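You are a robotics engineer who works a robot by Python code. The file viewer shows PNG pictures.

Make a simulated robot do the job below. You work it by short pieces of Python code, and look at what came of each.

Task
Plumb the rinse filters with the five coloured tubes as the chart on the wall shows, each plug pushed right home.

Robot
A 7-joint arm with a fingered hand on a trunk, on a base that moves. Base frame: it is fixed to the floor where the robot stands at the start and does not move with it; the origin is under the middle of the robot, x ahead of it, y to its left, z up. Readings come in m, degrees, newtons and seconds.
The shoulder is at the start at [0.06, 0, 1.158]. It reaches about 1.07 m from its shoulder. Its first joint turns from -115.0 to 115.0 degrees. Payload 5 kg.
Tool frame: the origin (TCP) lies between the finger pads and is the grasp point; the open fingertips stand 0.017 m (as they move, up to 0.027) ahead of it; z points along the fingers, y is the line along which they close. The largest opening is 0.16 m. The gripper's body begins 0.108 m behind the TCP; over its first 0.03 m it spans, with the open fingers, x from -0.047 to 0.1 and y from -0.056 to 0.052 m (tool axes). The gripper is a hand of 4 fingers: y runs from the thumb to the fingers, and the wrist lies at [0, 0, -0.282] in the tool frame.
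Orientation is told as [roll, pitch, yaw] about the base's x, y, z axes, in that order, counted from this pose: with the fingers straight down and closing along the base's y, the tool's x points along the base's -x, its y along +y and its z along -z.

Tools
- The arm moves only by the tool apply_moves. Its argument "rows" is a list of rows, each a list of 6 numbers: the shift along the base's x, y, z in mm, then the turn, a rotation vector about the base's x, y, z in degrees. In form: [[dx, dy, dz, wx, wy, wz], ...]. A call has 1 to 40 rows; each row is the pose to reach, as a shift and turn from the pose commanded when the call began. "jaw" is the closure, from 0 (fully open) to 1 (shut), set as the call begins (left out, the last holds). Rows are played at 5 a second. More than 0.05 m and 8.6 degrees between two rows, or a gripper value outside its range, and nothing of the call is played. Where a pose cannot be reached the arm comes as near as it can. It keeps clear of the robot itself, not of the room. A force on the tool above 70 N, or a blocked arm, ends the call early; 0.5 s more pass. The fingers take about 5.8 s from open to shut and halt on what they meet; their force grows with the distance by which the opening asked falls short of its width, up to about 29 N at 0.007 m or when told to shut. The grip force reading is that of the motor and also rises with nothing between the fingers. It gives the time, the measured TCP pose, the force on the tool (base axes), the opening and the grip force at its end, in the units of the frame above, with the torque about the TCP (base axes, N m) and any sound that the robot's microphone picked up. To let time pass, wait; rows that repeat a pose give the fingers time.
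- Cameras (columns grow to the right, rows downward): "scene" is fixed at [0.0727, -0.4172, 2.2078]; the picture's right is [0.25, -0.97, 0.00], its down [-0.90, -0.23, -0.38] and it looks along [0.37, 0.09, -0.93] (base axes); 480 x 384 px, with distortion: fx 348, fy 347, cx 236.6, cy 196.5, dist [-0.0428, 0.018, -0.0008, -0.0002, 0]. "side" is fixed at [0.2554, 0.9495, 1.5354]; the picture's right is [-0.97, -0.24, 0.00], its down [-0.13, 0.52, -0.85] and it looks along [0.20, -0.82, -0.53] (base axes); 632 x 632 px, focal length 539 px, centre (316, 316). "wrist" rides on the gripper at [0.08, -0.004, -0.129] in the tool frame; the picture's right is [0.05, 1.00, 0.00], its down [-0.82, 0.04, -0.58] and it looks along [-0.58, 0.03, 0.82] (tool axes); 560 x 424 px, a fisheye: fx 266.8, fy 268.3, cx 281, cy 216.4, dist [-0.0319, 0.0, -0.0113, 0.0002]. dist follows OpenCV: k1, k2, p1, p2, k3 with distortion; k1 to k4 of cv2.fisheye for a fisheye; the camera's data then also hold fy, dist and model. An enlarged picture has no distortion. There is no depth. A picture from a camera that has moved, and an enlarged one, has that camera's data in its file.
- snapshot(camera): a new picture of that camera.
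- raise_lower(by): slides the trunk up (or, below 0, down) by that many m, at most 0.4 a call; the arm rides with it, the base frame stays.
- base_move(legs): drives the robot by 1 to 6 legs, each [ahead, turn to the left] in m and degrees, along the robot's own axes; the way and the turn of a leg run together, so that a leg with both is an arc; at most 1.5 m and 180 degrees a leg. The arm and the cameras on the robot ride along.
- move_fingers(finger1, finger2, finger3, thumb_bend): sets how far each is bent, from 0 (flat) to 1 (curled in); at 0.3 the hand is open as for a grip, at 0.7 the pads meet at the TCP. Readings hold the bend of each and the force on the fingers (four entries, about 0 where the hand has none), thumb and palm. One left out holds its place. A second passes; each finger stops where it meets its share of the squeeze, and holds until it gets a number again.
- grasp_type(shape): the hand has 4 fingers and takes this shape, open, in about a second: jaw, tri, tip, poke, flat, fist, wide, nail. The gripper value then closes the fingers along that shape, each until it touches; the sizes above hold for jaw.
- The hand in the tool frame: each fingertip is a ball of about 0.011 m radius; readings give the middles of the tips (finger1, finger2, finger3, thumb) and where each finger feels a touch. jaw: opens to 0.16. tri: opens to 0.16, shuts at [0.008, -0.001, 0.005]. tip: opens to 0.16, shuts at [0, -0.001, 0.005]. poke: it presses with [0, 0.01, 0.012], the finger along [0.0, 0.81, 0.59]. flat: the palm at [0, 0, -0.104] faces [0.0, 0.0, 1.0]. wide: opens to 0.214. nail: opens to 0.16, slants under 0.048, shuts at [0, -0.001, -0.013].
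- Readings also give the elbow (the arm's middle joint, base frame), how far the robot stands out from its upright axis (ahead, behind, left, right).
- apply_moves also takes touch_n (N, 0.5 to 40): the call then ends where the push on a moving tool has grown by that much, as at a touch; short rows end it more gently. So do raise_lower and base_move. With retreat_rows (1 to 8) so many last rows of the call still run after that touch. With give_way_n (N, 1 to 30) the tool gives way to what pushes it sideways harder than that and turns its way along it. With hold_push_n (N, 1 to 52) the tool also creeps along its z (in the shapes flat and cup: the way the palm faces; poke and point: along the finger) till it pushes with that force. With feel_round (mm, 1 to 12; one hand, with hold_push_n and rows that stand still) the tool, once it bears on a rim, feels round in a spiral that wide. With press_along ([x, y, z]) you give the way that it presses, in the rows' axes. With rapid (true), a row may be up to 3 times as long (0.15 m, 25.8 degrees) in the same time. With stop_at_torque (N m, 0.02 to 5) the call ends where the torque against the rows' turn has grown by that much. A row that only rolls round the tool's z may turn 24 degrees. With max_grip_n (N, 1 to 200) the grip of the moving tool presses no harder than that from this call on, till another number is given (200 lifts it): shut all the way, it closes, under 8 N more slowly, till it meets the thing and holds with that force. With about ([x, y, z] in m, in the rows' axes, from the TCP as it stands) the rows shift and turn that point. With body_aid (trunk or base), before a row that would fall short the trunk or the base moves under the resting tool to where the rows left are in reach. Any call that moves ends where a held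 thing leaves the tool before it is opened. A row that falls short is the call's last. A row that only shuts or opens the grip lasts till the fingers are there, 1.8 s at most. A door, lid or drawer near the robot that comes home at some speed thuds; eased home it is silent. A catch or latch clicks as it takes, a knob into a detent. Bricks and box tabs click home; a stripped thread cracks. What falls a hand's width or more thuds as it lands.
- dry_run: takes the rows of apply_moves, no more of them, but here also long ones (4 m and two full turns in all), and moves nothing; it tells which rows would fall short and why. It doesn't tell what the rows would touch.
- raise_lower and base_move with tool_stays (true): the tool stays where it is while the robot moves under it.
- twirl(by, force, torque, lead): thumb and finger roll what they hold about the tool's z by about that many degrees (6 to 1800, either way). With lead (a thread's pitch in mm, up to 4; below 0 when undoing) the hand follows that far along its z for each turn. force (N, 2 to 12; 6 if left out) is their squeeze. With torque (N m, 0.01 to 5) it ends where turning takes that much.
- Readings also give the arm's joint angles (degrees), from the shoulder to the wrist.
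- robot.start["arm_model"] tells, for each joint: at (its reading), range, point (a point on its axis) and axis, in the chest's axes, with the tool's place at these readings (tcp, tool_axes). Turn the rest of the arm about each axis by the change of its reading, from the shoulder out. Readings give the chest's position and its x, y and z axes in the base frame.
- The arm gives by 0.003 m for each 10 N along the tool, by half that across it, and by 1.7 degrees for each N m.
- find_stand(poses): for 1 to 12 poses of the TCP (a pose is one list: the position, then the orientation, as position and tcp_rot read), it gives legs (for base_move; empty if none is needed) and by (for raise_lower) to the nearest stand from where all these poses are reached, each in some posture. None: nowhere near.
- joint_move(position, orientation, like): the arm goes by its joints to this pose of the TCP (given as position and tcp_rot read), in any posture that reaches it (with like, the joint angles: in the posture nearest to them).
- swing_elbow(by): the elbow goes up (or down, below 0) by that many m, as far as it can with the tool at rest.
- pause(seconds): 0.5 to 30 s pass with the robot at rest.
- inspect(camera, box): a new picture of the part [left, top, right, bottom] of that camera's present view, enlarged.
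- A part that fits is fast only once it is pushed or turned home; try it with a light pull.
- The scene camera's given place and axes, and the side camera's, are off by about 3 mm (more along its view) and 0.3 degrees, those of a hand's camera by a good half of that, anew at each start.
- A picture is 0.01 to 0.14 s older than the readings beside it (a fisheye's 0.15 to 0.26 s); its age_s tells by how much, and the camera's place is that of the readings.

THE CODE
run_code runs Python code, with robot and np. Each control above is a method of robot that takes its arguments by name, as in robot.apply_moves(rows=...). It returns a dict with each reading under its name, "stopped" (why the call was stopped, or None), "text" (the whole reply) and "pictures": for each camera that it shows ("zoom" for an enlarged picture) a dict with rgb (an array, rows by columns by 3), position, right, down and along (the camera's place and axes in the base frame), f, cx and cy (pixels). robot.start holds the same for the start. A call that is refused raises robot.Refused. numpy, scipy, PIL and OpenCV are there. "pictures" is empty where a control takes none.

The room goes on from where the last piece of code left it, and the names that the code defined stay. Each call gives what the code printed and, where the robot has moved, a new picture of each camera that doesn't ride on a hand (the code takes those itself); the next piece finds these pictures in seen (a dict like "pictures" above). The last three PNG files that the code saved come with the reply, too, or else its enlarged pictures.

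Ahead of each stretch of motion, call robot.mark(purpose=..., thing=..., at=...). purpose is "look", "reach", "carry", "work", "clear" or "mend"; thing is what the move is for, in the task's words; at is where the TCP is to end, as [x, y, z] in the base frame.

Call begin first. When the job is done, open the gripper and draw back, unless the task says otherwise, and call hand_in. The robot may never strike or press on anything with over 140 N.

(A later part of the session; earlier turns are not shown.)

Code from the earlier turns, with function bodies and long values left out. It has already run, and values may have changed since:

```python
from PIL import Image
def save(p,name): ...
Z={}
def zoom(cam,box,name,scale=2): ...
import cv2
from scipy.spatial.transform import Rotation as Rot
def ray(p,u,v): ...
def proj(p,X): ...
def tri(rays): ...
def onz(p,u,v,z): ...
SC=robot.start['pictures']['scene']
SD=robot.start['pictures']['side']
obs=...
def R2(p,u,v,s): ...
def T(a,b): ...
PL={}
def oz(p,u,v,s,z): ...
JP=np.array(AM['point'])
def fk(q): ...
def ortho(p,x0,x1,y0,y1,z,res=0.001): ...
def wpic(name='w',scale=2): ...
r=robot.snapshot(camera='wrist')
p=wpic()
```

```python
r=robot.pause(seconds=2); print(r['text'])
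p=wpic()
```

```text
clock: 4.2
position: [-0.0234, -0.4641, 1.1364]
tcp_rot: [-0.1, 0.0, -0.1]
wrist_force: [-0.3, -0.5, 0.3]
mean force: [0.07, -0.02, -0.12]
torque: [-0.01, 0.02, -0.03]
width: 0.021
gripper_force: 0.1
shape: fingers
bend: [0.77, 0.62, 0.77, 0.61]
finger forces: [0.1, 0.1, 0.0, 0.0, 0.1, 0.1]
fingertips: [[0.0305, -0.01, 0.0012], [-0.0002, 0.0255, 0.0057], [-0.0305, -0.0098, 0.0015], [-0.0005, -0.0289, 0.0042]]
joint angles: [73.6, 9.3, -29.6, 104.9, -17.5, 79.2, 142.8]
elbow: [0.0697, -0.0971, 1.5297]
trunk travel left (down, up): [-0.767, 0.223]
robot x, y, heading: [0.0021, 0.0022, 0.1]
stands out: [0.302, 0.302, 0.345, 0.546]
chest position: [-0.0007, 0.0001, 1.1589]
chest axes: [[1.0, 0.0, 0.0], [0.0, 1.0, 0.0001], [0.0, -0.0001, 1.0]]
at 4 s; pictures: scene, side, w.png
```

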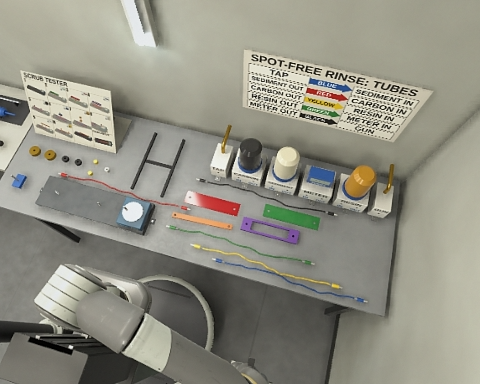

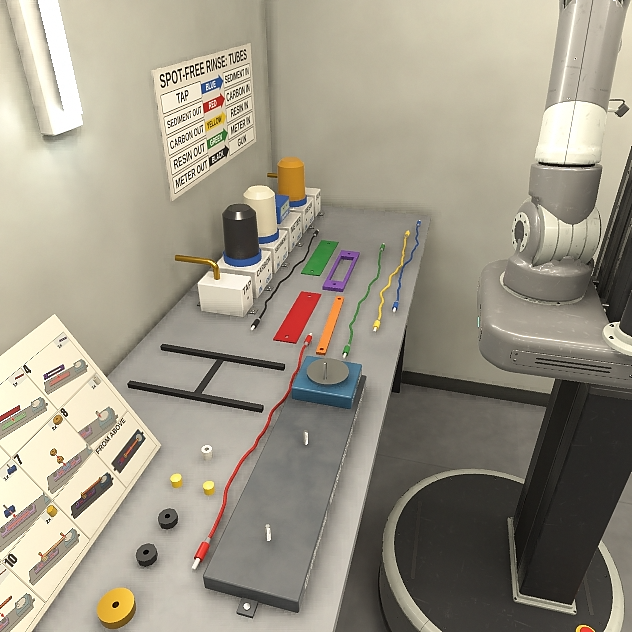

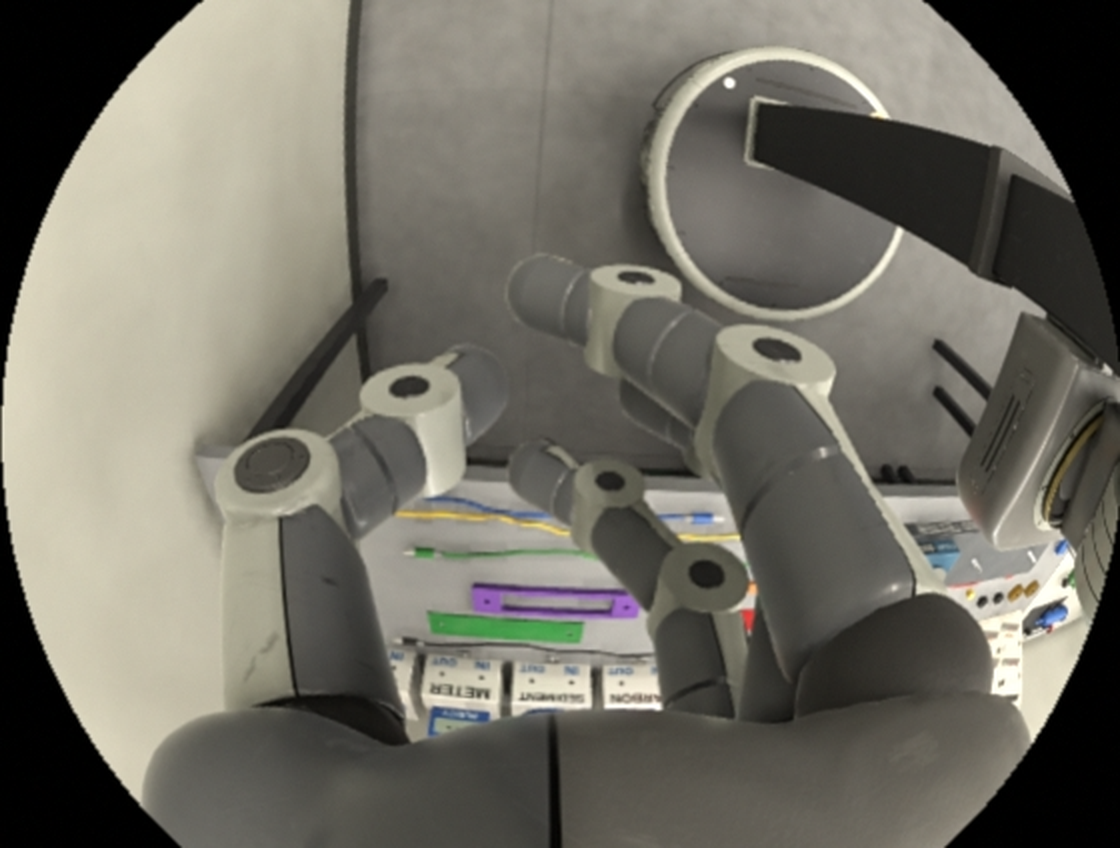

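```python
r=robot.pause(seconds=3); print(r['text'])
p=wpic()
```

```text
clock: 7.2
position: [-0.0234, -0.4641, 1.1364]
tcp_rot: [-0.1, 0.0, -0.1]
wrist_force: [-0.5, -0.1, 0.9]
mean force: [0.01, 0.03, -0.01]
torque: [0.01, 0.01, 0.0]
width: 0.0401
gripper_force: 0.1
shape: fingers
bend: [0.96, 0.62, 0.96, 0.4]
finger forces: [0.0, 0.1, 0.0, 0.0, 0.1, 0.0]
fingertips: [[0.0298, -0.0261, -0.0439], [-0.0002, 0.0255, 0.0057], [-0.0301, -0.0255, -0.0449], [-0.0009, -0.0263, 0.0021]]
joint angles: [73.6, 9.3, -29.6, 104.9, -17.5, 79.2, 142.8]
elbow: [0.0697, -0.0971, 1.5297]
trunk travel left (down, up): [-0.767, 0.223]
robot x, y, heading: [0.0021, 0.0022, 0.1]
stands out: [0.302, 0.302, 0.345, 0.544]
chest position: [-0.0007, 0.0001, 1.1589]
chest axes: [[1.0, 0.0, 0.0], [0.0, 1.0, 0.0001], [0.0, -0.0001, 1.0]]
at 7 s; pictures: scene, side, w.png
```

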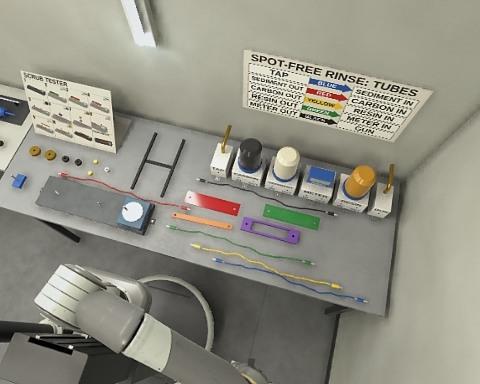

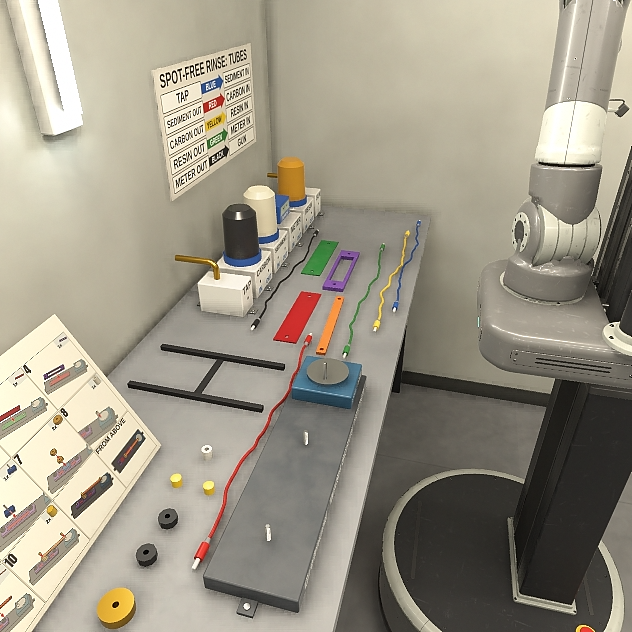

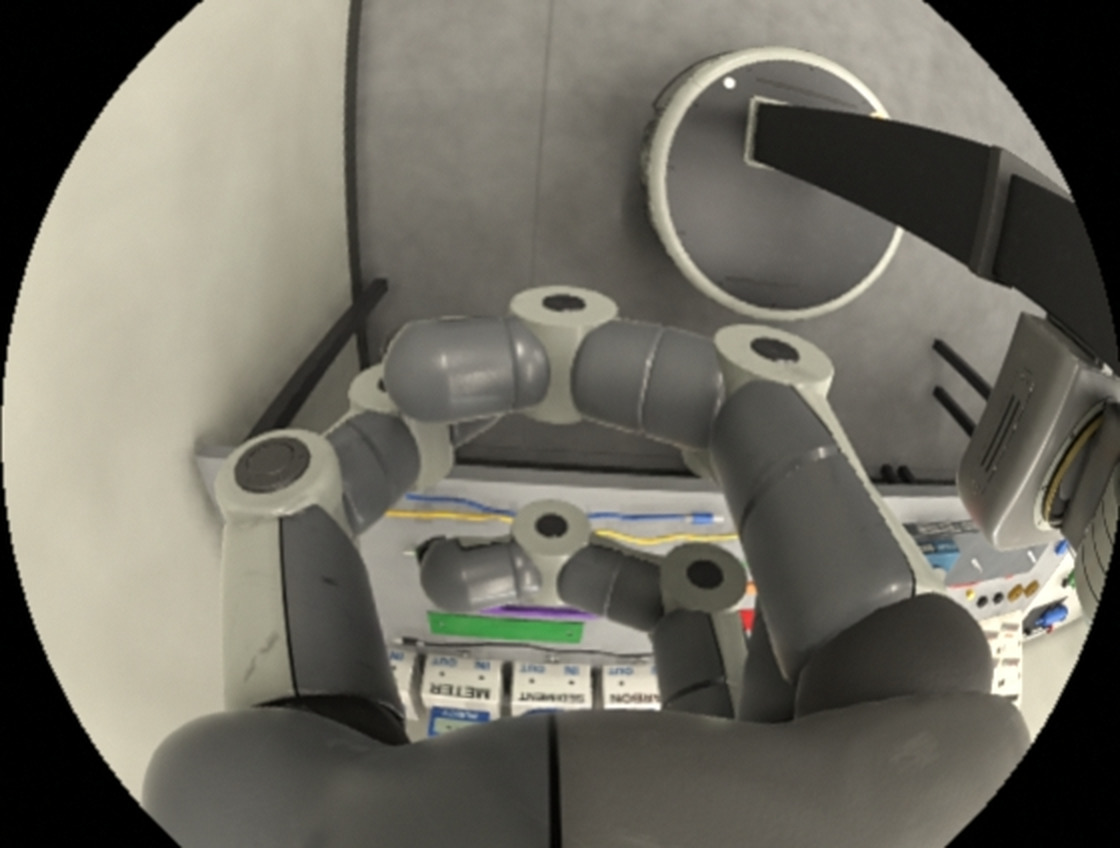

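```python
R0=np.diag([-1.,1.,-1.])
def Rof(rpy): return Rot.from_euler('xyz',rpy,degrees=True).as_matrix()@R0
def rpy_of(Rm): return Rot.from_matrix(Rm@R0.T).as_euler('xyz',degrees=True)
Rt=Rof(r['tcp_rot']); tp=np.array(r['position'])
CT=dict(p); 
for k in ['right','down','along']: CT[k]=Rt.T@p[k]
CT['position']=Rt.T@(p['position']-tp); print({k:CT[k] for k in ['position','right','down','along']})
def onx(p,u,v,x,s=2):
    o,dd=R2(p,u,v,s); return o+dd*(x-o[0])/dd[0]
for hw in (0.011,0.013):
  print(hw)
  for n,u,v,x in [('f1 PIP',774,350,.03),('f1 DIP',563,302,.03),('f3 PIP',705,573,-.03),('f3 DIP',551,524,-.03),('th PIP',274,462,0),('th DIP(0.61)',410,386,0),('th PIP .35',274,462,0),('th DIP .35',332,372,0),('th PIP open',242,467,0),('th DIP open',249,386,0),('f1 PIP open',967,404,.03),('f1 DIP open',962,346,.03),('f2 DIP .52',774,397,0),('f1 PIP .39',902,377,.03),('f1 DIP .39',862,308,.03),('f1 DIP .77',636,277,.03)]:
    print(n,onx(CT,u,v,x+hw))
print(proj(CT,np.array(r['fingertips']))*2)
```

```text
{'position': array([ 0.0814, -0.0039, -0.1258]), 'right': array([0.0518, 0.9987, 0.0006]), 'down': array([-0.8155,  0.0427, -0.5772]), 'along': array([-0.5764,  0.0294,  0.8167])}
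0.011
f1 PIP [ 0.041   0.0393 -0.0377]
f1 DIP [ 0.041  -0.0017 -0.0215]
f3 PIP [-0.019   0.0373 -0.0416]
f3 DIP [-0.019  -0.0018 -0.0252]
th PIP [ 0.011  -0.0655 -0.042 ]
th DIP(0.61) [ 0.011  -0.0405 -0.0075]
th PIP .35 [ 0.011  -0.0655 -0.042 ]
th DIP .35 [ 0.011  -0.0661 -0.0008]
th PIP open [ 0.011  -0.0734 -0.0447]
th DIP open [ 0.011  -0.0908 -0.0092]
f1 PIP open [ 0.041   0.083  -0.0517]
f1 DIP open [ 0.041   0.1096 -0.0184]
f2 DIP .52 [ 0.011   0.0597 -0.0039]
f1 PIP .39 [ 0.041   0.0685 -0.0433]
f1 DIP .39 [ 0.041   0.0805 -0.0032]
f1 DIP .77 [ 0.041   0.0162 -0.0014]
0.013
f1 PIP [ 0.043   0.0371 -0.042 ]
f1 DIP [ 0.043  -0.0018 -0.0267]
f3 PIP [-0.017   0.0365 -0.0433]
f3 DIP [-0.017  -0.0018 -0.0272]
th PIP [ 0.013  -0.0638 -0.0444]
th DIP(0.61) [ 0.013  -0.0395 -0.0109]
th PIP .35 [ 0.013  -0.0638 -0.0444]
th DIP .35 [ 0.013  -0.0643 -0.0043]
th PIP open [ 0.013  -0.0714 -0.047 ]
th DIP open [ 0.013  -0.0883 -0.0125]
f1 PIP open [ 0.043   0.0787 -0.0554]
f1 DIP open [ 0.043   0.104  -0.0237]
f2 DIP .52 [ 0.013   0.0579 -0.0074]
f1 PIP .39 [ 0.043   0.0649 -0.0474]
f1 DIP .39 [ 0.043   0.0763 -0.0093]
f1 DIP .77 [ 0.043   0.0152 -0.0075]
[[427.3234 399.3173]
 [647.5796 405.1054]
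 [455.3343 602.6941]
 [469.2514 405.9359]]
at 7 s; pictures: none, as the robot has not moved
```

```python
from scipy.optimize import least_squares
def Rz(a): return Rot.from_euler('z',a,degrees=True).as_matrix()
def Ry(a): return Rot.from_euler('y',a,degrees=True).as_matrix()
def Rx(a): return Rot.from_euler('x',a,degrees=True).as_matrix()
def hand_R(yaw,theta=40,alpha=9,roll=0,pitch=0):
    # plug points along yaw; camera behind; roll>0 lifts finger side
    return Rz(yaw)@Ry(-pitch)@Rx(roll)@Ry(-theta)@R0@Rx(-alpha)
print(hand_R(0)@np.array([0,np.cos(np.radians(9)),np.sin(np.radians(9))]), hand_R(0))
SH=JP[1]; EL=JP[3]; WR=JP[5]
def ik_all(pos,Rm,base=(0,0,0),cz=1.159,swivel=0):
    B=Rz(base[2]); pc_=B.T@(np.array(pos)-np.array([base[0],base[1],cz])); Rc=B.T@Rm
    w=pc_-Rc[:,2]*0.2817
    u=(w-SH); L=np.linalg.norm(u); u/=L
    up=np.array([0,0,1.])-u*u[2]; up/=np.linalg.norm(up); left=np.cross(up,u)
    nrm=left*np.cos(np.radians(swivel))-up*np.sin(np.radians(swivel))
    az=np.degrees(np.arctan2(u[1],u[0])); out=[]
    def res(q):
        pp,RR,pts,ax=fk(q)
        return np.r_[pp-pc_,0.3*Rot.from_matrix(RR@Rc.T).as_rotvec(),(pts[3]-SH)@nrm]
    for s in (1,-1):
        best=None
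        for q7 in (-120,0,120):
            o=least_squares(res,[-az,20,0,105,-s*20,s*70,q7],max_nfev=60)
            if o.cost<1e-8 and np.sign((o.x[5]+180)%360-180)==s: best=(o.x+180)%360-180; break
        out.append(best)
    return L,out
poses={'redR':([.523,-.065,.81],-91),'redL':([.53,-.03,.81],95),'blackR':([.653,-.68,.81],-91),'blackL':([.6,-.355,.81],74),'greenL':([.426,-.056,.81],88),'greenR':([.42,-.62,.81],-91),
'yelL':([.374,-.18,.81],88),'yelR':([.37,-.72,.81],-120),'blueL':([.338,-.28,.81],88),'blueR':([.42,-.67,.81],-118),'TAP':([.69,-.174,.84],0),'SO':([.68,-.484,.84],0),'GUN':([.67,-.875,.84],0)}
for base in [(0,-0.35,0)]:
  for k,(pos,yaw) in poses.items():
    L,o=ik_all(pos,hand_R(yaw),base)
    print(k.ljust(7),round(L,2),[None if a is None else np.round(a).astype(int).tolist() for a in o])
```

```text
[ 0.  1. -0.] [[-0.766  -0.1006  0.6349]
 [ 0.      0.9877  0.1564]
 [-0.6428  0.1198 -0.7566]]
redR    0.64 [[-48, 61, 0, 82, -58, 80, 45], [-48, 61, 0, 82, 168, -80, -89]]
redL    0.57 [[-15, 54, 0, 99, 45, 57, 122], [-15, 54, 0, 99, -105, -57, -27]]
blackR  0.59 [[15, 56, 0, 94, -90, 42, 41], [15, 56, 0, 94, 112, -42, -117]]
blackL  0.58 [[20, 55, 0, 96, 32, 65, 117], [20, 55, 0, 96, -113, -65, -28]]
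greenL  0.44 [[-16, 46, 0, 123, 68, 48, 105], [-16, 46, 0, 123, -86, -48, -50]]
greenR  0.36 [[16, 43, 0, 137, -131, 48, 88], [16, 43, 0, 137, 74, -47, -67]]
yelL    0.38 [[2, 43, 0, 134, 61, 48, 92], [2, 43, 0, 134, -94, -48, -63]]
yelR    0.43 [[28, 45, 0, 125, -102, 46, 73], [28, 45, 0, 125, 102, -46, -83]]
blueL   0.36 [[19, 43, 0, 137, 46, 48, 89], [19, 43, 0, 137, -109, -48, -66]]
blueR   0.45 [[19, 46, 0, 122, -93, 48, 69], [19, 46, 0, 122, 112, -48, -86]]
TAP     0.48 [[-16, 44, 0, 116, 178, 24, 92], [-16, 44, 0, 116, 11, -24, -76]]
SO      0.49 [[22, 45, 0, 115, 113, 31, 120], [22, 45, 0, 115, -51, -31, -44]]
GUN     0.72 [[53, 69, 0, 58, 38, 57, 164], [53, 69, 0, 58, -112, -57, 14]]
at 7 s; pictures: none, as the robot has not moved
```

```python
for base,cz in [((0,-0.38,0),1.36),((0.05,-0.36,0),1.36)]:
  print(base,cz)
  for k,(pos,yaw) in poses.items():
    s=k.ljust(7)
    for sw in (-25,0,25):
        L,o=ik_all(pos,hand_R(yaw,theta=30 if k=='redR' else 40),base,cz,sw)
        s+=' '+str(None if o[1] is None else np.round(o[1]).astype(int).tolist()).ljust(42)
    print(s,round(L,2))
print(robot.find_stand(poses=[list(pos)+list(rpy_of(hand_R(yaw))) for k,(pos,yaw) in poses.items() if k!='SO'])['text'])
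```

```text
(0, -0.38, 0) 1.36
redR    [-61, 136, 33, -44, 168, -117, -104]       [-47, 139, 0, -44, -162, -126, -91]        [-34, 136, -33, -44, -135, -130, -80]      0.69
redL    [-3, 84, 21, 79, -134, -37, -26]           [-18, 81, 0, 79, -98, -52, -37]            [-34, 84, -21, 79, -70, -71, -35]          0.65
blackR  [28, 85, 21, 77, 90, -60, -99]             [12, 82, 0, 77, 102, -42, -101]            [-3, 85, -21, 77, 124, -25, -114]          0.66
blackL  [33, 84, 21, 79, -143, -44, -25]           [17, 81, 0, 79, -107, -57, -39]            [1, 84, -21, 79, -78, -75, -40]            0.65
greenL  [0, 79, 20, 103, -93, -25, -72]            [-20, 76, 0, 103, -71, -47, -66]           [-39, 79, -20, 103, -51, -70, -53]         0.55
greenR  [33, 80, 17, 118, 71, -77, -56]            [11, 76, 0, 118, 68, -56, -47]             [-11, 80, -17, 118, 60, -36, -32]          0.47
yelL    [18, 79, 18, 115, -98, -23, -86]           [-37, -180, 34, -92, -99, -119, 46]        [-25, 79, -18, 115, -55, -72, -71]         0.49
yelR    [45, 79, 19, 108, 87, -71, -61]            [24, 76, 0, 108, 90, -48, -61]             [4, 79, -19, 108, 94, -25, -62]            0.52
blueL   [101, -162, -69, -95, -99, -155, 40]       [14, -176, 0, -95, -90, -137, 43]          [173, -80, 163, 118, -66, -68, -84]        0.47
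blueR   [35, 79, 20, 105, 94, -71, -63]            [15, 76, 0, 105, 100, -48, -66]            [-5, 79, -20, 105, 115, -25, -78]          0.54
TAP     [0, 77, 21, 98, 29, -42, -103]             [-20, 73, 0, 98, 17, -37, -71]             [-39, 76, -21, 98, 3, -37, -36]            0.57
SO      [38, 76, 21, 101, -17, -29, -99]           [19, 72, 0, 101, -27, -41, -63]            [-1, 76, -21, 101, -24, -55, -36]          0.56
GUN     [60, 94, 23, 43, -140, -43, 11]            [51, 93, 0, 43, -107, -50, 3]              [42, 94, -23, 43, -78, -60, 3]             0.76
(0.05, -0.36, 0) 1.36
redR    [-33, 81, 22, 80, 135, -69, -69]           [-49, 78, 0, 80, 158, -54, -86]            [-65, 81, -22, 80, -169, -48, -110]        0.65
redL    [0, 81, 21, 90, -126, -31, -39]            [-18, 78, 0, 90, -91, -49, -49]            [-36, 81, -21, 90, -65, -70, -45]          0.61
blackR  [33, 82, 21, 87, 82, -61, -92]             [16, 79, 0, 87, 89, -42, -90]              [-2, 82, -21, 87, 100, -22, -93]           0.62
blackL  [38, 82, 21, 88, -144, -40, -32]           [20, 79, 0, 88, -107, -54, -48]            [3, 82, -21, 88, -78, -74, -49]            0.62
greenL  [2, 79, 19, 112, -76, -26, -91]            [-19, 76, 0, 112, -62, -49, -77]           [-40, 79, -19, 112, -46, -72, -61]         0.5
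greenR  [39, 81, 16, 124, 65, -82, -51]            [17, 78, 0, 124, 62, -63, -39]             [-6, 81, -16, 124, 53, -45, -23]           0.44
yelL    [76, -161, -58, -98, -108, -137, 37]       [0, -172, 0, -98, -98, -121, 43]           [158, -80, 163, 121, -52, -72, -81]        0.45
yelR    [52, 79, 18, 113, 80, -73, -58]            [30, 76, 0, 113, 80, -51, -53]             [9, 79, -18, 113, 76, -28, -45]            0.49
blueL   [89, -159, -51, -100, -95, -163, 39]       [21, -169, 0, -100, -88, -143, 40]         [178, -81, 164, 123, -66, -65, -94]        0.44
blueR   [41, 79, 19, 111, 87, -72, -58]            [20, 76, 0, 111, 89, -49, -57]             [-1, 79, -19, 111, 92, -25, -57]           0.51
TAP     [1, 75, 21, 108, 26, -50, -96]             [-19, 71, 0, 108, 18, -46, -68]            [-40, 75, -21, 108, 8, -46, -36]           0.52
SO      [44, 75, 21, 108, -20, -33, -100]          [23, 71, 0, 108, -26, -47, -66]            [-178, -75, 159, 108, -21, -61, -40]       0.52
GUN     [66, 92, 23, 49, -138, -43, 5]             [56, 90, 0, 49, -105, -51, -3]             [46, 92, -23, 49, -76, -63, -3]            0.74
legs: [[0.0, -76.0], [0.3092, 0.0], [0.0, 76.0]]
by: 0.0
at 7 s; pictures: scene, side
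```

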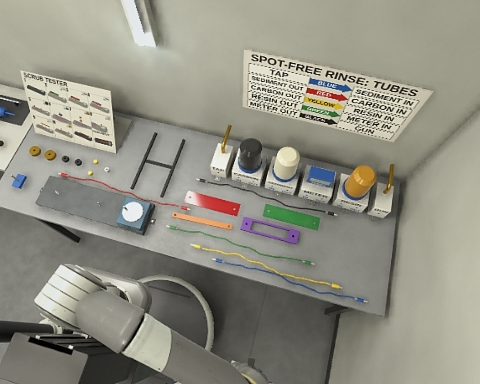

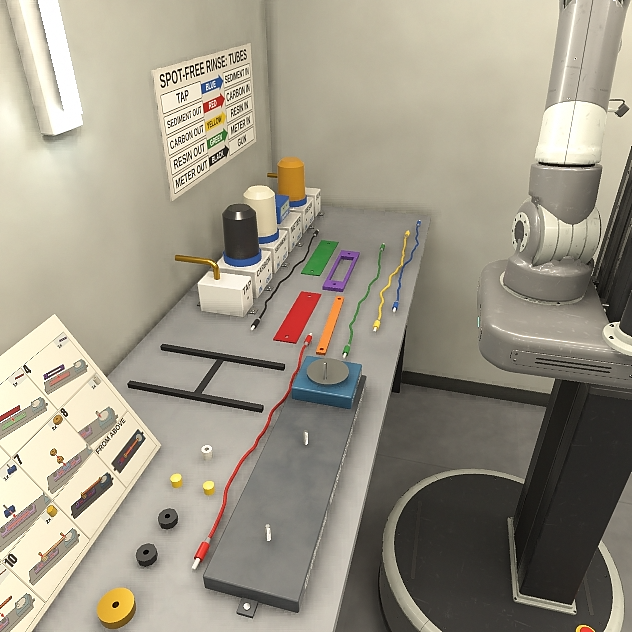

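```python
def zat(cam,X,half=None):
    base=SC if cam=='scene' else SD
    u,v=proj(base,X)
    hw,hh=(40,32) if cam=='scene' else (52,52)
    if half: hh=hh*half/hw; hw=half
    W,H=(480,384) if cam=='scene' else (632,632)
    u=np.clip(u,hw,W-hw); v=np.clip(v,hh,H-hh)
    return robot.inspect(camera=cam,box=[int(round(u-hw)),int(round(v-hh)),int(round(u+hw)),int(round(v+hh))])['pictures']['zoom']
def dark_blob(p,uv,rad=14):
    g=np.asarray(p['rgb']).astype(float).mean(2); u,v=int(round(uv[0])),int(round(uv[1]))
    sub=g[v-rad:v+rad+1,u-rad:u+rad+1]; bg=np.percentile(sub,70); th=(bg+sub.min())/2
    n,lab,st,cen=cv2.connectedComponentsWithStats((sub<th).astype(np.uint8))
    c=[i for i in range(1,n) if st[i,4]>=4]
    i=min(c,key=lambda i:np.hypot(*(cen[i]-rad)))
    m=cv2.dilate((lab==i).astype(np.uint8),np.ones((3,3)))>0
    w=np.clip(bg-sub,0,None)*m; yy,xx=np.mgrid[:sub.shape[0],:sub.shape[1]]
    return np.array([(w*xx).sum()/w.sum()+u-rad,(w*yy).sum()/w.sum()+v-rad]),st[i,2:5]
PR={}; P1={}
for k,(a,b) in obs.items():
    o,dd=ray(a[0],a[1],a[2]); Xa=o+dd*1.5
    o,dd=R2(b[0],b[1],b[2],1.5); Xb=o+dd*1.5
    za=zat('scene',Xa); zb=zat('side',Xb)
    ua,sa=dark_blob(za,proj(za,Xa)); ub,sb=dark_blob(zb,proj(zb,Xb))
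    PR[k]=(ray(za,*ua),ray(zb,*ub)); P1[k],er=tri(PR[k]); print(k,P1[k],round(er[0],4),sa,sb)
def orthomap(x0,x1,y0,y1,z,res=0.0006,cam='scene'):
    xs=np.arange(x1,x0,-res); ys=np.arange(y1,y0,-res)
    X,Y=np.meshgrid(xs,ys,indexing='ij'); out=np.zeros(X.shape+(3,),np.uint8)
    n=int(0.17/res)
    for i in range(0,len(xs),n):
        for j in range(0,len(ys),n):
            a=X[i:i+n,j:j+n]; b=Y[i:i+n,j:j+n]
            p=zat(cam,[a.mean(),b.mean(),z])
            uv=proj(p,np.stack([a.ravel(),b.ravel(),np.full(a.size,z)],1)).reshape(a.shape+(2,)).astype(np.float32)
            out[i:i+n,j:j+n]=cv2.remap(np.asarray(p['rgb']).astype(np.uint8),uv[...,0],uv[...,1],cv2.INTER_CUBIC)
    return out
def grid(im,x1,y1,res,step=0.05):
    im=im.copy()
    for x in np.arange(np.floor(x1/step)*step,x1-im.shape[0]*res,-step):
        v=int(round((x1-x)/res)); cv2.putText(im,'%.2f'%x,(2,v+4),0,0.4,(255,255,0),1)
        for y in np.arange(np.floor(y1/step)*step,y1-im.shape[1]*res,-step):
            u=int(round((y1-y)/res)); cv2.drawMarker(im,(u,v),(0,255,255),cv2.MARKER_CROSS,5,1)
    for y in np.arange(np.floor(y1/step)*step,y1-im.shape[1]*res,-step):
        u=int(round((y1-y)/res)); cv2.putText(im,'%.2f'%y,(u-18,im.shape[0]-4),0,0.4,(255,255,0),1)
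    return im
M0=orthomap(0.28,0.74,-0.95,0.25,0.805)
Image.fromarray(grid(M0,0.74,0.25,0.0006)).save('o.png')
ZP0={k:(zat('scene',(t+q)/2),zat('side',(t+q)/2)) for k,(t,q) in PL.items()}
```

```text
TAP [ 0.7084 -0.1736  0.8367] 0.0016 [10  5 36] [ 7 18 93]
CI [ 0.706  -0.2659  0.8369] 0.0017 [11  5 38] [ 6 17 76]
CO [ 0.7043 -0.3321  0.8368] 0.0018 [11  5 38] [ 6 17 70]
SI [ 0.702  -0.4164  0.8369] 0.0021 [10  5 37] [ 6 16 62]
SO [ 0.7004 -0.4826  0.8371] 0.0021 [11  5 39] [ 5 16 60]
MI [ 0.6982 -0.5669  0.8372] 0.0023 [10  4 33] [ 5 16 53]
MO [ 0.6966 -0.6334  0.837 ] 0.0024 [11  5 40] [ 5 15 47]
RI [ 0.6945 -0.7177  0.8371] 0.0025 [11  5 41] [ 4 14 41]
RO [ 0.6927 -0.7837  0.8373] 0.0026 [12  5 41] [ 3 14 36]
GUN [ 0.6903 -0.8763  0.8373] 0.0028 [11  4 38] [ 3 14 32]
at 7 s; pictures: o.png
```

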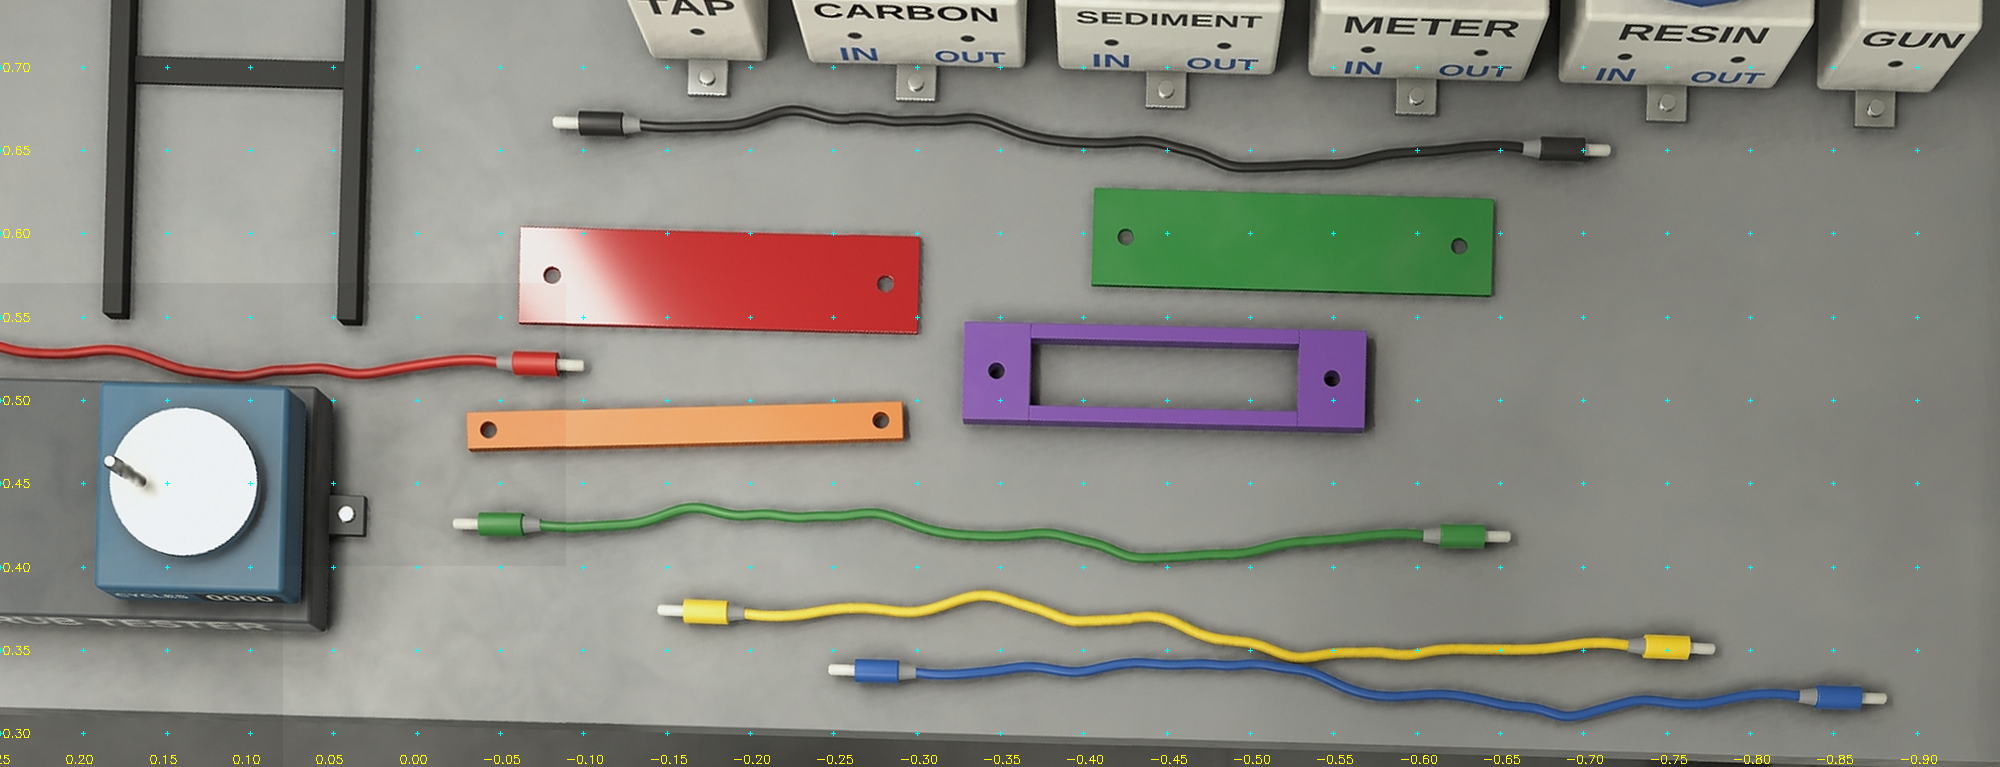

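```python
def show(r,keys=('position','tcp_rot','wrist_force','mean force','torque','finger forces','fingertips','joint angles')):
    global LAST
    LAST=r
    print('t',r.get('clock'),'STOP:',r['stopped'],' | '.join('%s %s'%(k,np.array(r[k]).tolist()) for k in keys if k in r))
    known={'stopped','text','clock','position','tcp_rot','wrist_force','torque','width','gripper_force','shape','bend','finger forces','fingertips','joint angles','elbow','trunk travel left (down, up)','robot x, y, heading','stands out','chest position','chest axes','pictures','mean force'}
    ex={k:v for k,v in r.items() if k not in known}
    if ex: print('   EXTRA',ex)
Rtr=hand_R(-91,35,15); ptr=[0.42,-0.25,1.06]
L,o=ik_all(ptr,Rtr,(0,0,0),1.339); print(L,o)
robot.mark(purpose='reach',thing='black tube, right plug',at=[0.65,-0.68,0.81])
r=robot.raise_lower(by=0.18); show(r)
r=robot.joint_move(position=ptr,orientation=rpy_of(Rtr).tolist(),like=o[1].tolist()); print(r['text'])
```

```text
0.3094614403914191 [array([  17.7826,   26.8181,    0.0293,  145.0943, -132.4236,   38.0604,   89.3046]), array([ 17.7809,  26.8198,   0.0206, 145.0757,  67.1553, -38.0307, -71.1474])]
t 9.9 STOP: None position [-0.024, -0.4644, 1.3141] | tcp_rot [-0.2, 0.0, -0.1] | wrist_force [-1.1, 0.6, 0.0] | torque [-0.04, 0.0, -0.03] | finger forces [0.0, 0.1, 0.0, 0.1, 0.0, 0.0] | fingertips [[0.0302, -0.0252, -0.053], [-0.0002, 0.0255, 0.0057], [-0.0297, -0.0253, -0.0537], [0.0, -0.0173, -0.0046]] | joint angles [73.4, 9.4, -29.8, 105.0, -17.3, 79.0, 142.7]
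clock: 16.3
position: [0.4194, -0.2497, 1.0584]
tcp_rot: [14.7, -34.8, -90.8]
wrist_force: [-0.3, 0.6, 0.4]
torque: [0.0, 0.02, -0.01]
width: 0.0416
gripper_force: 0.0
shape: fingers
bend: [1.0, 0.62, 1.0, 0.63]
finger forces: [0.1, 0.1, 0.0, 0.0, 0.1, 0.0]
fingertips: [[0.0302, -0.0252, -0.053], [-0.0002, 0.0255, 0.0057], [-0.0297, -0.0253, -0.0537], [0.0, -0.0173, -0.0046]]
joint angles: [13.8, 26.7, -4.0, 145.1, 66.2, -36.0, -70.6]
elbow: [0.2617, -0.0527, 1.6635]
trunk travel left (down, up): [-0.947, 0.043]
robot x, y, heading: [0.0021, 0.0022, 0.1]
stands out: [0.482, 0.302, 0.345, 0.345]
chest position: [-0.0006, -0.0009, 1.3382]
chest axes: [[1.0, 0.0, -0.0001], [0.0, 1.0, -0.0001], [0.0001, 0.0001, 1.0]]
at 16 s; pictures: scene, side
```

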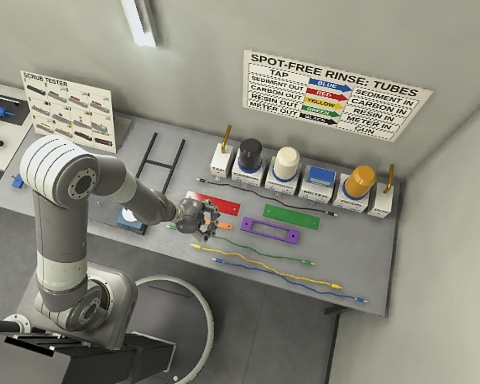

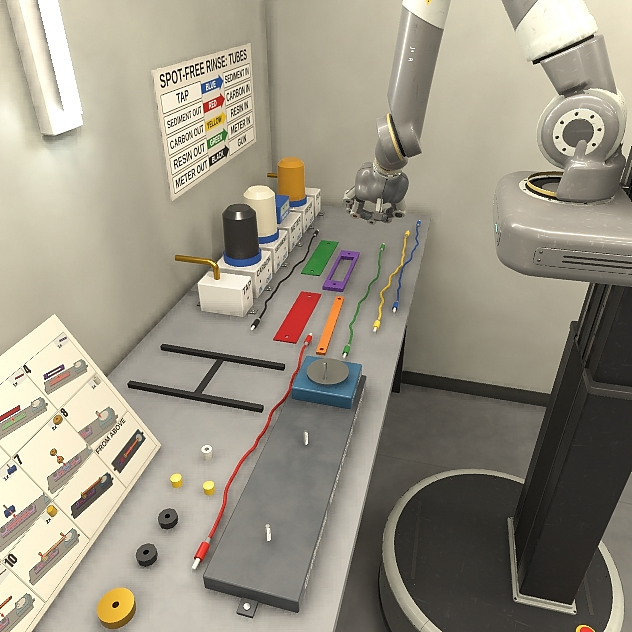

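```python
def zshow(cam,X,name,half=None,scale=None,marks=None):
    p=zat(cam,X,half); Z[name]=p
    scale=scale or (2 if cam=='scene' else 1.5)
    im=np.asarray(p['rgb']).astype(np.uint8); im=cv2.resize(im,None,fx=scale,fy=scale,interpolation=cv2.INTER_CUBIC)
    if marks is not None:
        for m in marks:
            u,v=(proj(p,m)+.5)*scale-.5; cv2.drawMarker(im,(int(round(u)),int(round(v))),(255,0,255),cv2.MARKER_CROSS,9,1)
    Image.fromarray(im).save(name+'.png'); return p
def tips_w(r): return np.array(r['position'])+np.array(r['fingertips'])@Rof(r['tcp_rot']).T
LAST=r; rA=r
c=np.array(r['position'])-Rof(r['tcp_rot'])[:,2]*0.07
zshow('scene',c,'h1',marks=tips_w(r)); zshow('side',c,'h2',marks=tips_w(r)); p=wpic('wA')
Rt=Rof(r['tcp_rot']); print(Rt.T@(p['position']-r['position']), Rt.T@p['along'],Rt.T@p['right'])
```

```text
[ 0.0812 -0.0037 -0.1287] [-0.5786  0.0307  0.8151] [ 0.0524  0.9987 -0.0005]
at 16 s; pictures: h1.png, h2.png, wA.png
```

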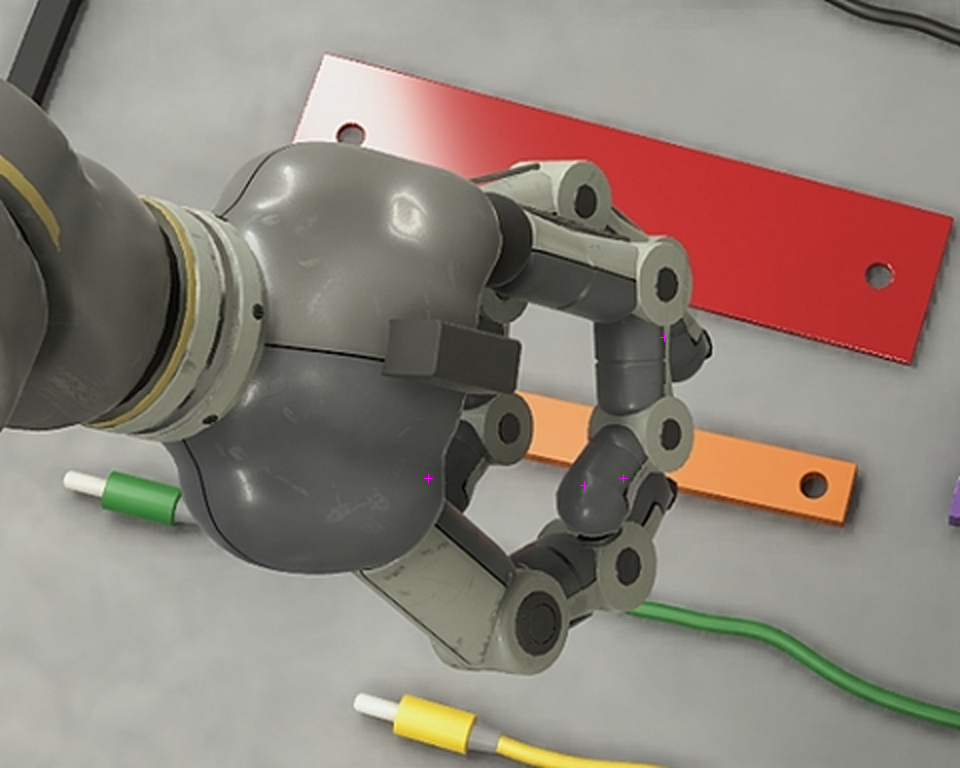

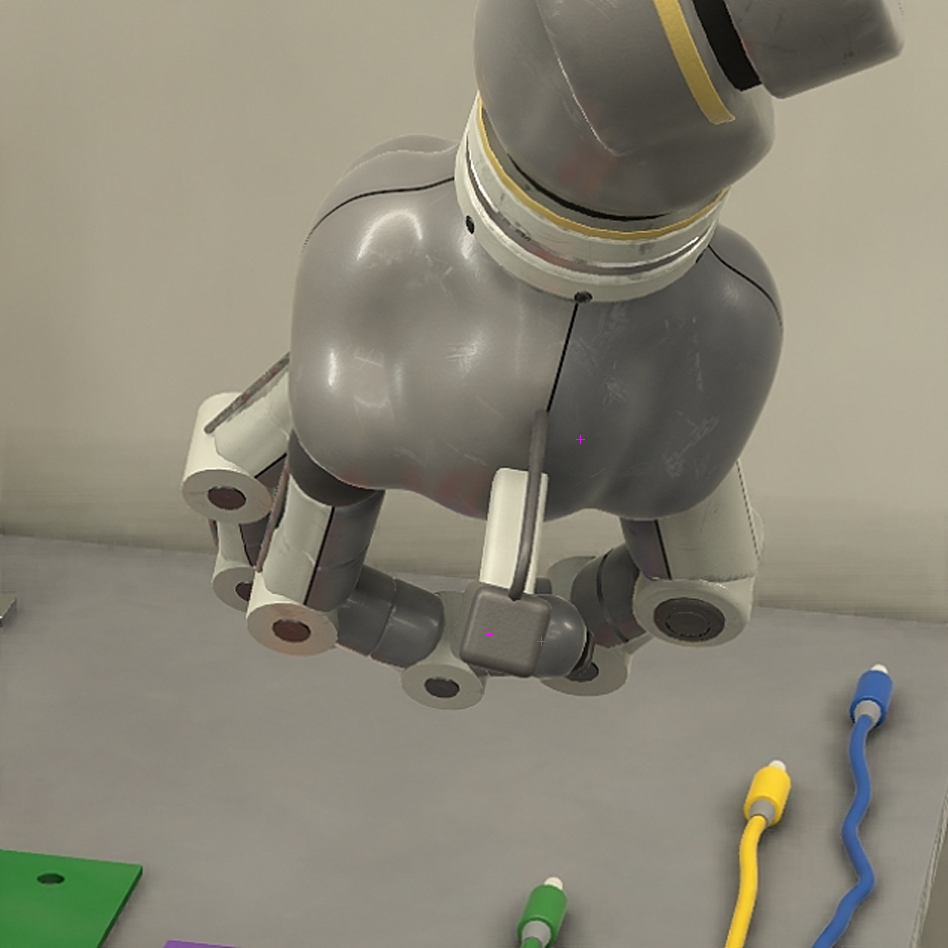

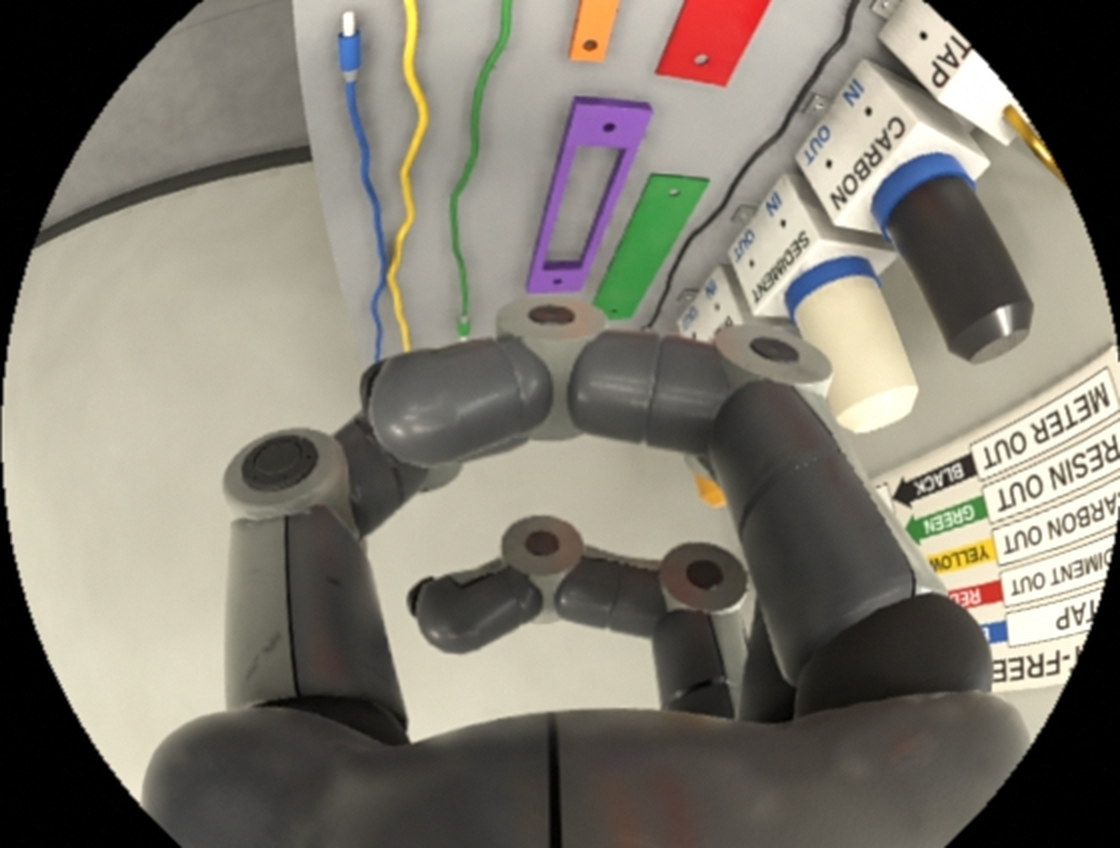

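```python
def to_tool(p,pos,Rm):
    c=dict(p)
    for k in ['right','down','along']: c[k]=Rm.T@p[k]
    c['position']=Rm.T@(p['position']-np.array(pos)); return c
h1=to_tool(Z['h1'],ptr,Rtr); h2=to_tool(Z['h2'],ptr,Rtr); wa=to_tool(Z['wA'],ptr,Rtr)
print(wa['position'],wa['along'],wa['right'])
for n,u,v,x in [('f3 PIP',665,284,-.043),('f3 DIP',670,435,-.043),('f2 PIP',587,200,-.013),('th PIP',538,624,-.013),('th DIP',628,567,-.013),('f1 DIP',508,428,.017),('f2 tip',678,348,0),('th tip',640,500,0),('f3 tip',594,497,-.03)]: print('scene',n,onx(h1,u,v,x))
for n,u,v,x in [('f1 PIP',291,630,.043),('f1 DIP',442,687,.043),('f2 PIP',226,496,.013),('f2 DIP',248,589,.013),('th PIP',689,620,.013),('th DIP',582,670,.013)]: print('side',n,onx(h2,u,v,x,1.5))
for n,u,v,x in [('f1 PIP',774,350,.043),('f1 DIP',551,315,.043),('f3 PIP',703,573,-.017),('f3 DIP',542,543,-.017),('th PIP',278,462,.013)]: print('wrist',n,onx(wa,u,v,x))
for n,u,v,z in [('red R',702,59,.801),('orange R',590,44,.806),('purple L',609,127,.81),('green L',673,191,.801)]: print(n,oz(Z['wA'],u,v,2,z))
for k,u,v in [('TAP',922,35),('CI',867,111),('CO',828,163),('SI',779,222),('SO',751,263)]:
    print(k,tri([R2(Z['wA'],u,v,2),PR[k][0]]),tri([R2(Z['wA'],u,v,2),PR[k][1]]))
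```

```text
[ 0.0818 -0.0043 -0.1281] [-0.5752  0.0291  0.8175] [0.0542 0.9986 0.0025]
scene f3 PIP [-0.043   0.0315 -0.0455]
scene f3 DIP [-0.043  -0.0092 -0.0358]
scene f2 PIP [-0.013   0.0547 -0.0487]
scene th PIP [-0.013  -0.0645 -0.047 ]
scene th DIP [-0.013  -0.0445 -0.0127]
scene f1 DIP [ 0.017  -0.0091 -0.0372]
scene f2 tip [0.     0.0223 0.0123]
scene th tip [-0.     -0.0237  0.0037]
scene f3 tip [-0.03   -0.0288 -0.0493]
side f1 PIP [ 0.043   0.0349 -0.0486]
side f1 DIP [ 0.043  -0.0053 -0.0399]
side f2 PIP [ 0.013   0.058  -0.0534]
side f2 DIP [ 0.013   0.0458 -0.0154]
side th PIP [ 0.013  -0.0615 -0.0492]
side th DIP [ 0.013 -0.042 -0.016]
wrist f1 PIP [ 0.043   0.0373 -0.0428]
wrist f1 DIP [ 0.043  -0.0046 -0.0345]
wrist f3 PIP [-0.017   0.0359 -0.0449]
wrist f3 DIP [-0.017  -0.0043 -0.0357]
wrist th PIP [ 0.013  -0.0636 -0.0462]
red R [ 0.5714 -0.2741  0.801 ]
orange R [ 0.4886 -0.2723  0.806 ]
purple L [ 0.5171 -0.3418  0.81  ]
green L [ 0.5977 -0.4159  0.801 ]
TAP (array([ 0.7111, -0.1712,  0.829 ]), [0.0014475148325930084, 0.0014475148325930583]) (array([ 0.7068, -0.1694,  0.8374]), [0.0027252148637175303, 0.0027252148637174948])
CI (array([ 0.7086, -0.2644,  0.8292]), [0.0011222339286188585, 0.00112223392861883]) (array([ 0.7046, -0.2614,  0.8375]), [0.002880778208629049, 0.0028807782086291557])
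CO (array([ 0.707 , -0.3311,  0.829 ]), [0.0012224064147952787, 0.0012224064147954336]) (array([ 0.7027, -0.3265,  0.8378]), [0.002979484766453407, 0.0029794847664533558])
SI (array([ 0.7034, -0.4167,  0.8282]), [0.00036332247622103533, 0.00036332247622118154]) (array([ 0.7017, -0.4147,  0.8345]), [0.004152624213224404, 0.004152624213224171])
SO (array([ 0.7026, -0.4825,  0.8297]), [0.0012306725518911657, 0.001230672551891203]) (array([ 0.6994, -0.4764,  0.8378]), [0.003109854475083171, 0.003109854475083092])
at 16 s; pictures: none, as the robot has not moved
```

```python
robot.mark(purpose='reach',thing='black tube, right plug',at=[0.65,-0.68,0.81])
r=robot.move_fingers(thumb_bend=0.56); show(r,('bend','fingertips'))
r=robot.base_move(legs=[[0,-82],[0.365,0],[0,82]]); print(r['text']); LAST=r; rB=r
c=np.array(r['position'])-Rof(r['tcp_rot'])[:,2]*0.07
zshow('scene',c,'h3',marks=tips_w(r)); zshow('side',c,'h4',marks=tips_w(r)); p=wpic('wB')
```

```text
t 17.2 STOP: None bend [1.0, 0.62, 1.0, 0.57] | fingertips [[0.0302, -0.0252, -0.053], [-0.0002, 0.0255, 0.0057], [-0.0297, -0.0253, -0.0537], [-0.0005, -0.0288, -0.0032]]
clock: 27.2
position: [-0.0499, -0.8413, 1.0599]
tcp_rot: [14.9, -35.0, -162.7]
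wrist_force: [-0.3, -0.1, -0.6]
torque: [-0.03, -0.01, 0.02]
width: 0.0419
gripper_force: 0.1
shape: fingers
bend: [1.0, 0.62, 1.0, 0.57]
finger forces: [0.0, 0.1, 0.0, 0.0, 0.0, 0.0]
fingertips: [[0.0302, -0.0252, -0.053], [-0.0002, 0.0255, 0.0057], [-0.0297, -0.0253, -0.0537], [-0.0005, -0.0288, -0.0032]]
joint angles: [15.1, 26.6, -2.7, 145.0, 66.9, -36.5, -71.3]
elbow: [0.0822, -0.6307, 1.6671]
trunk travel left (down, up): [-0.947, 0.043]
robot x, y, heading: [0.0562, -0.3657, -71.8]
stands out: [0.482, 0.302, 0.345, 0.345]
chest position: [0.0552, -0.3621, 1.339]
chest axes: [[0.3133, -0.9497, -0.0001], [0.9497, 0.3133, 0.0], [0.0, 0.0, 1.0]]
stops so far: 1
stopped in leg 3: the robot was blocked (the scanner: something stands in an arm's way); the commanded pose is now the measured one
at 27 s; pictures: scene, side, h3.png, h4.png, wB.png
```

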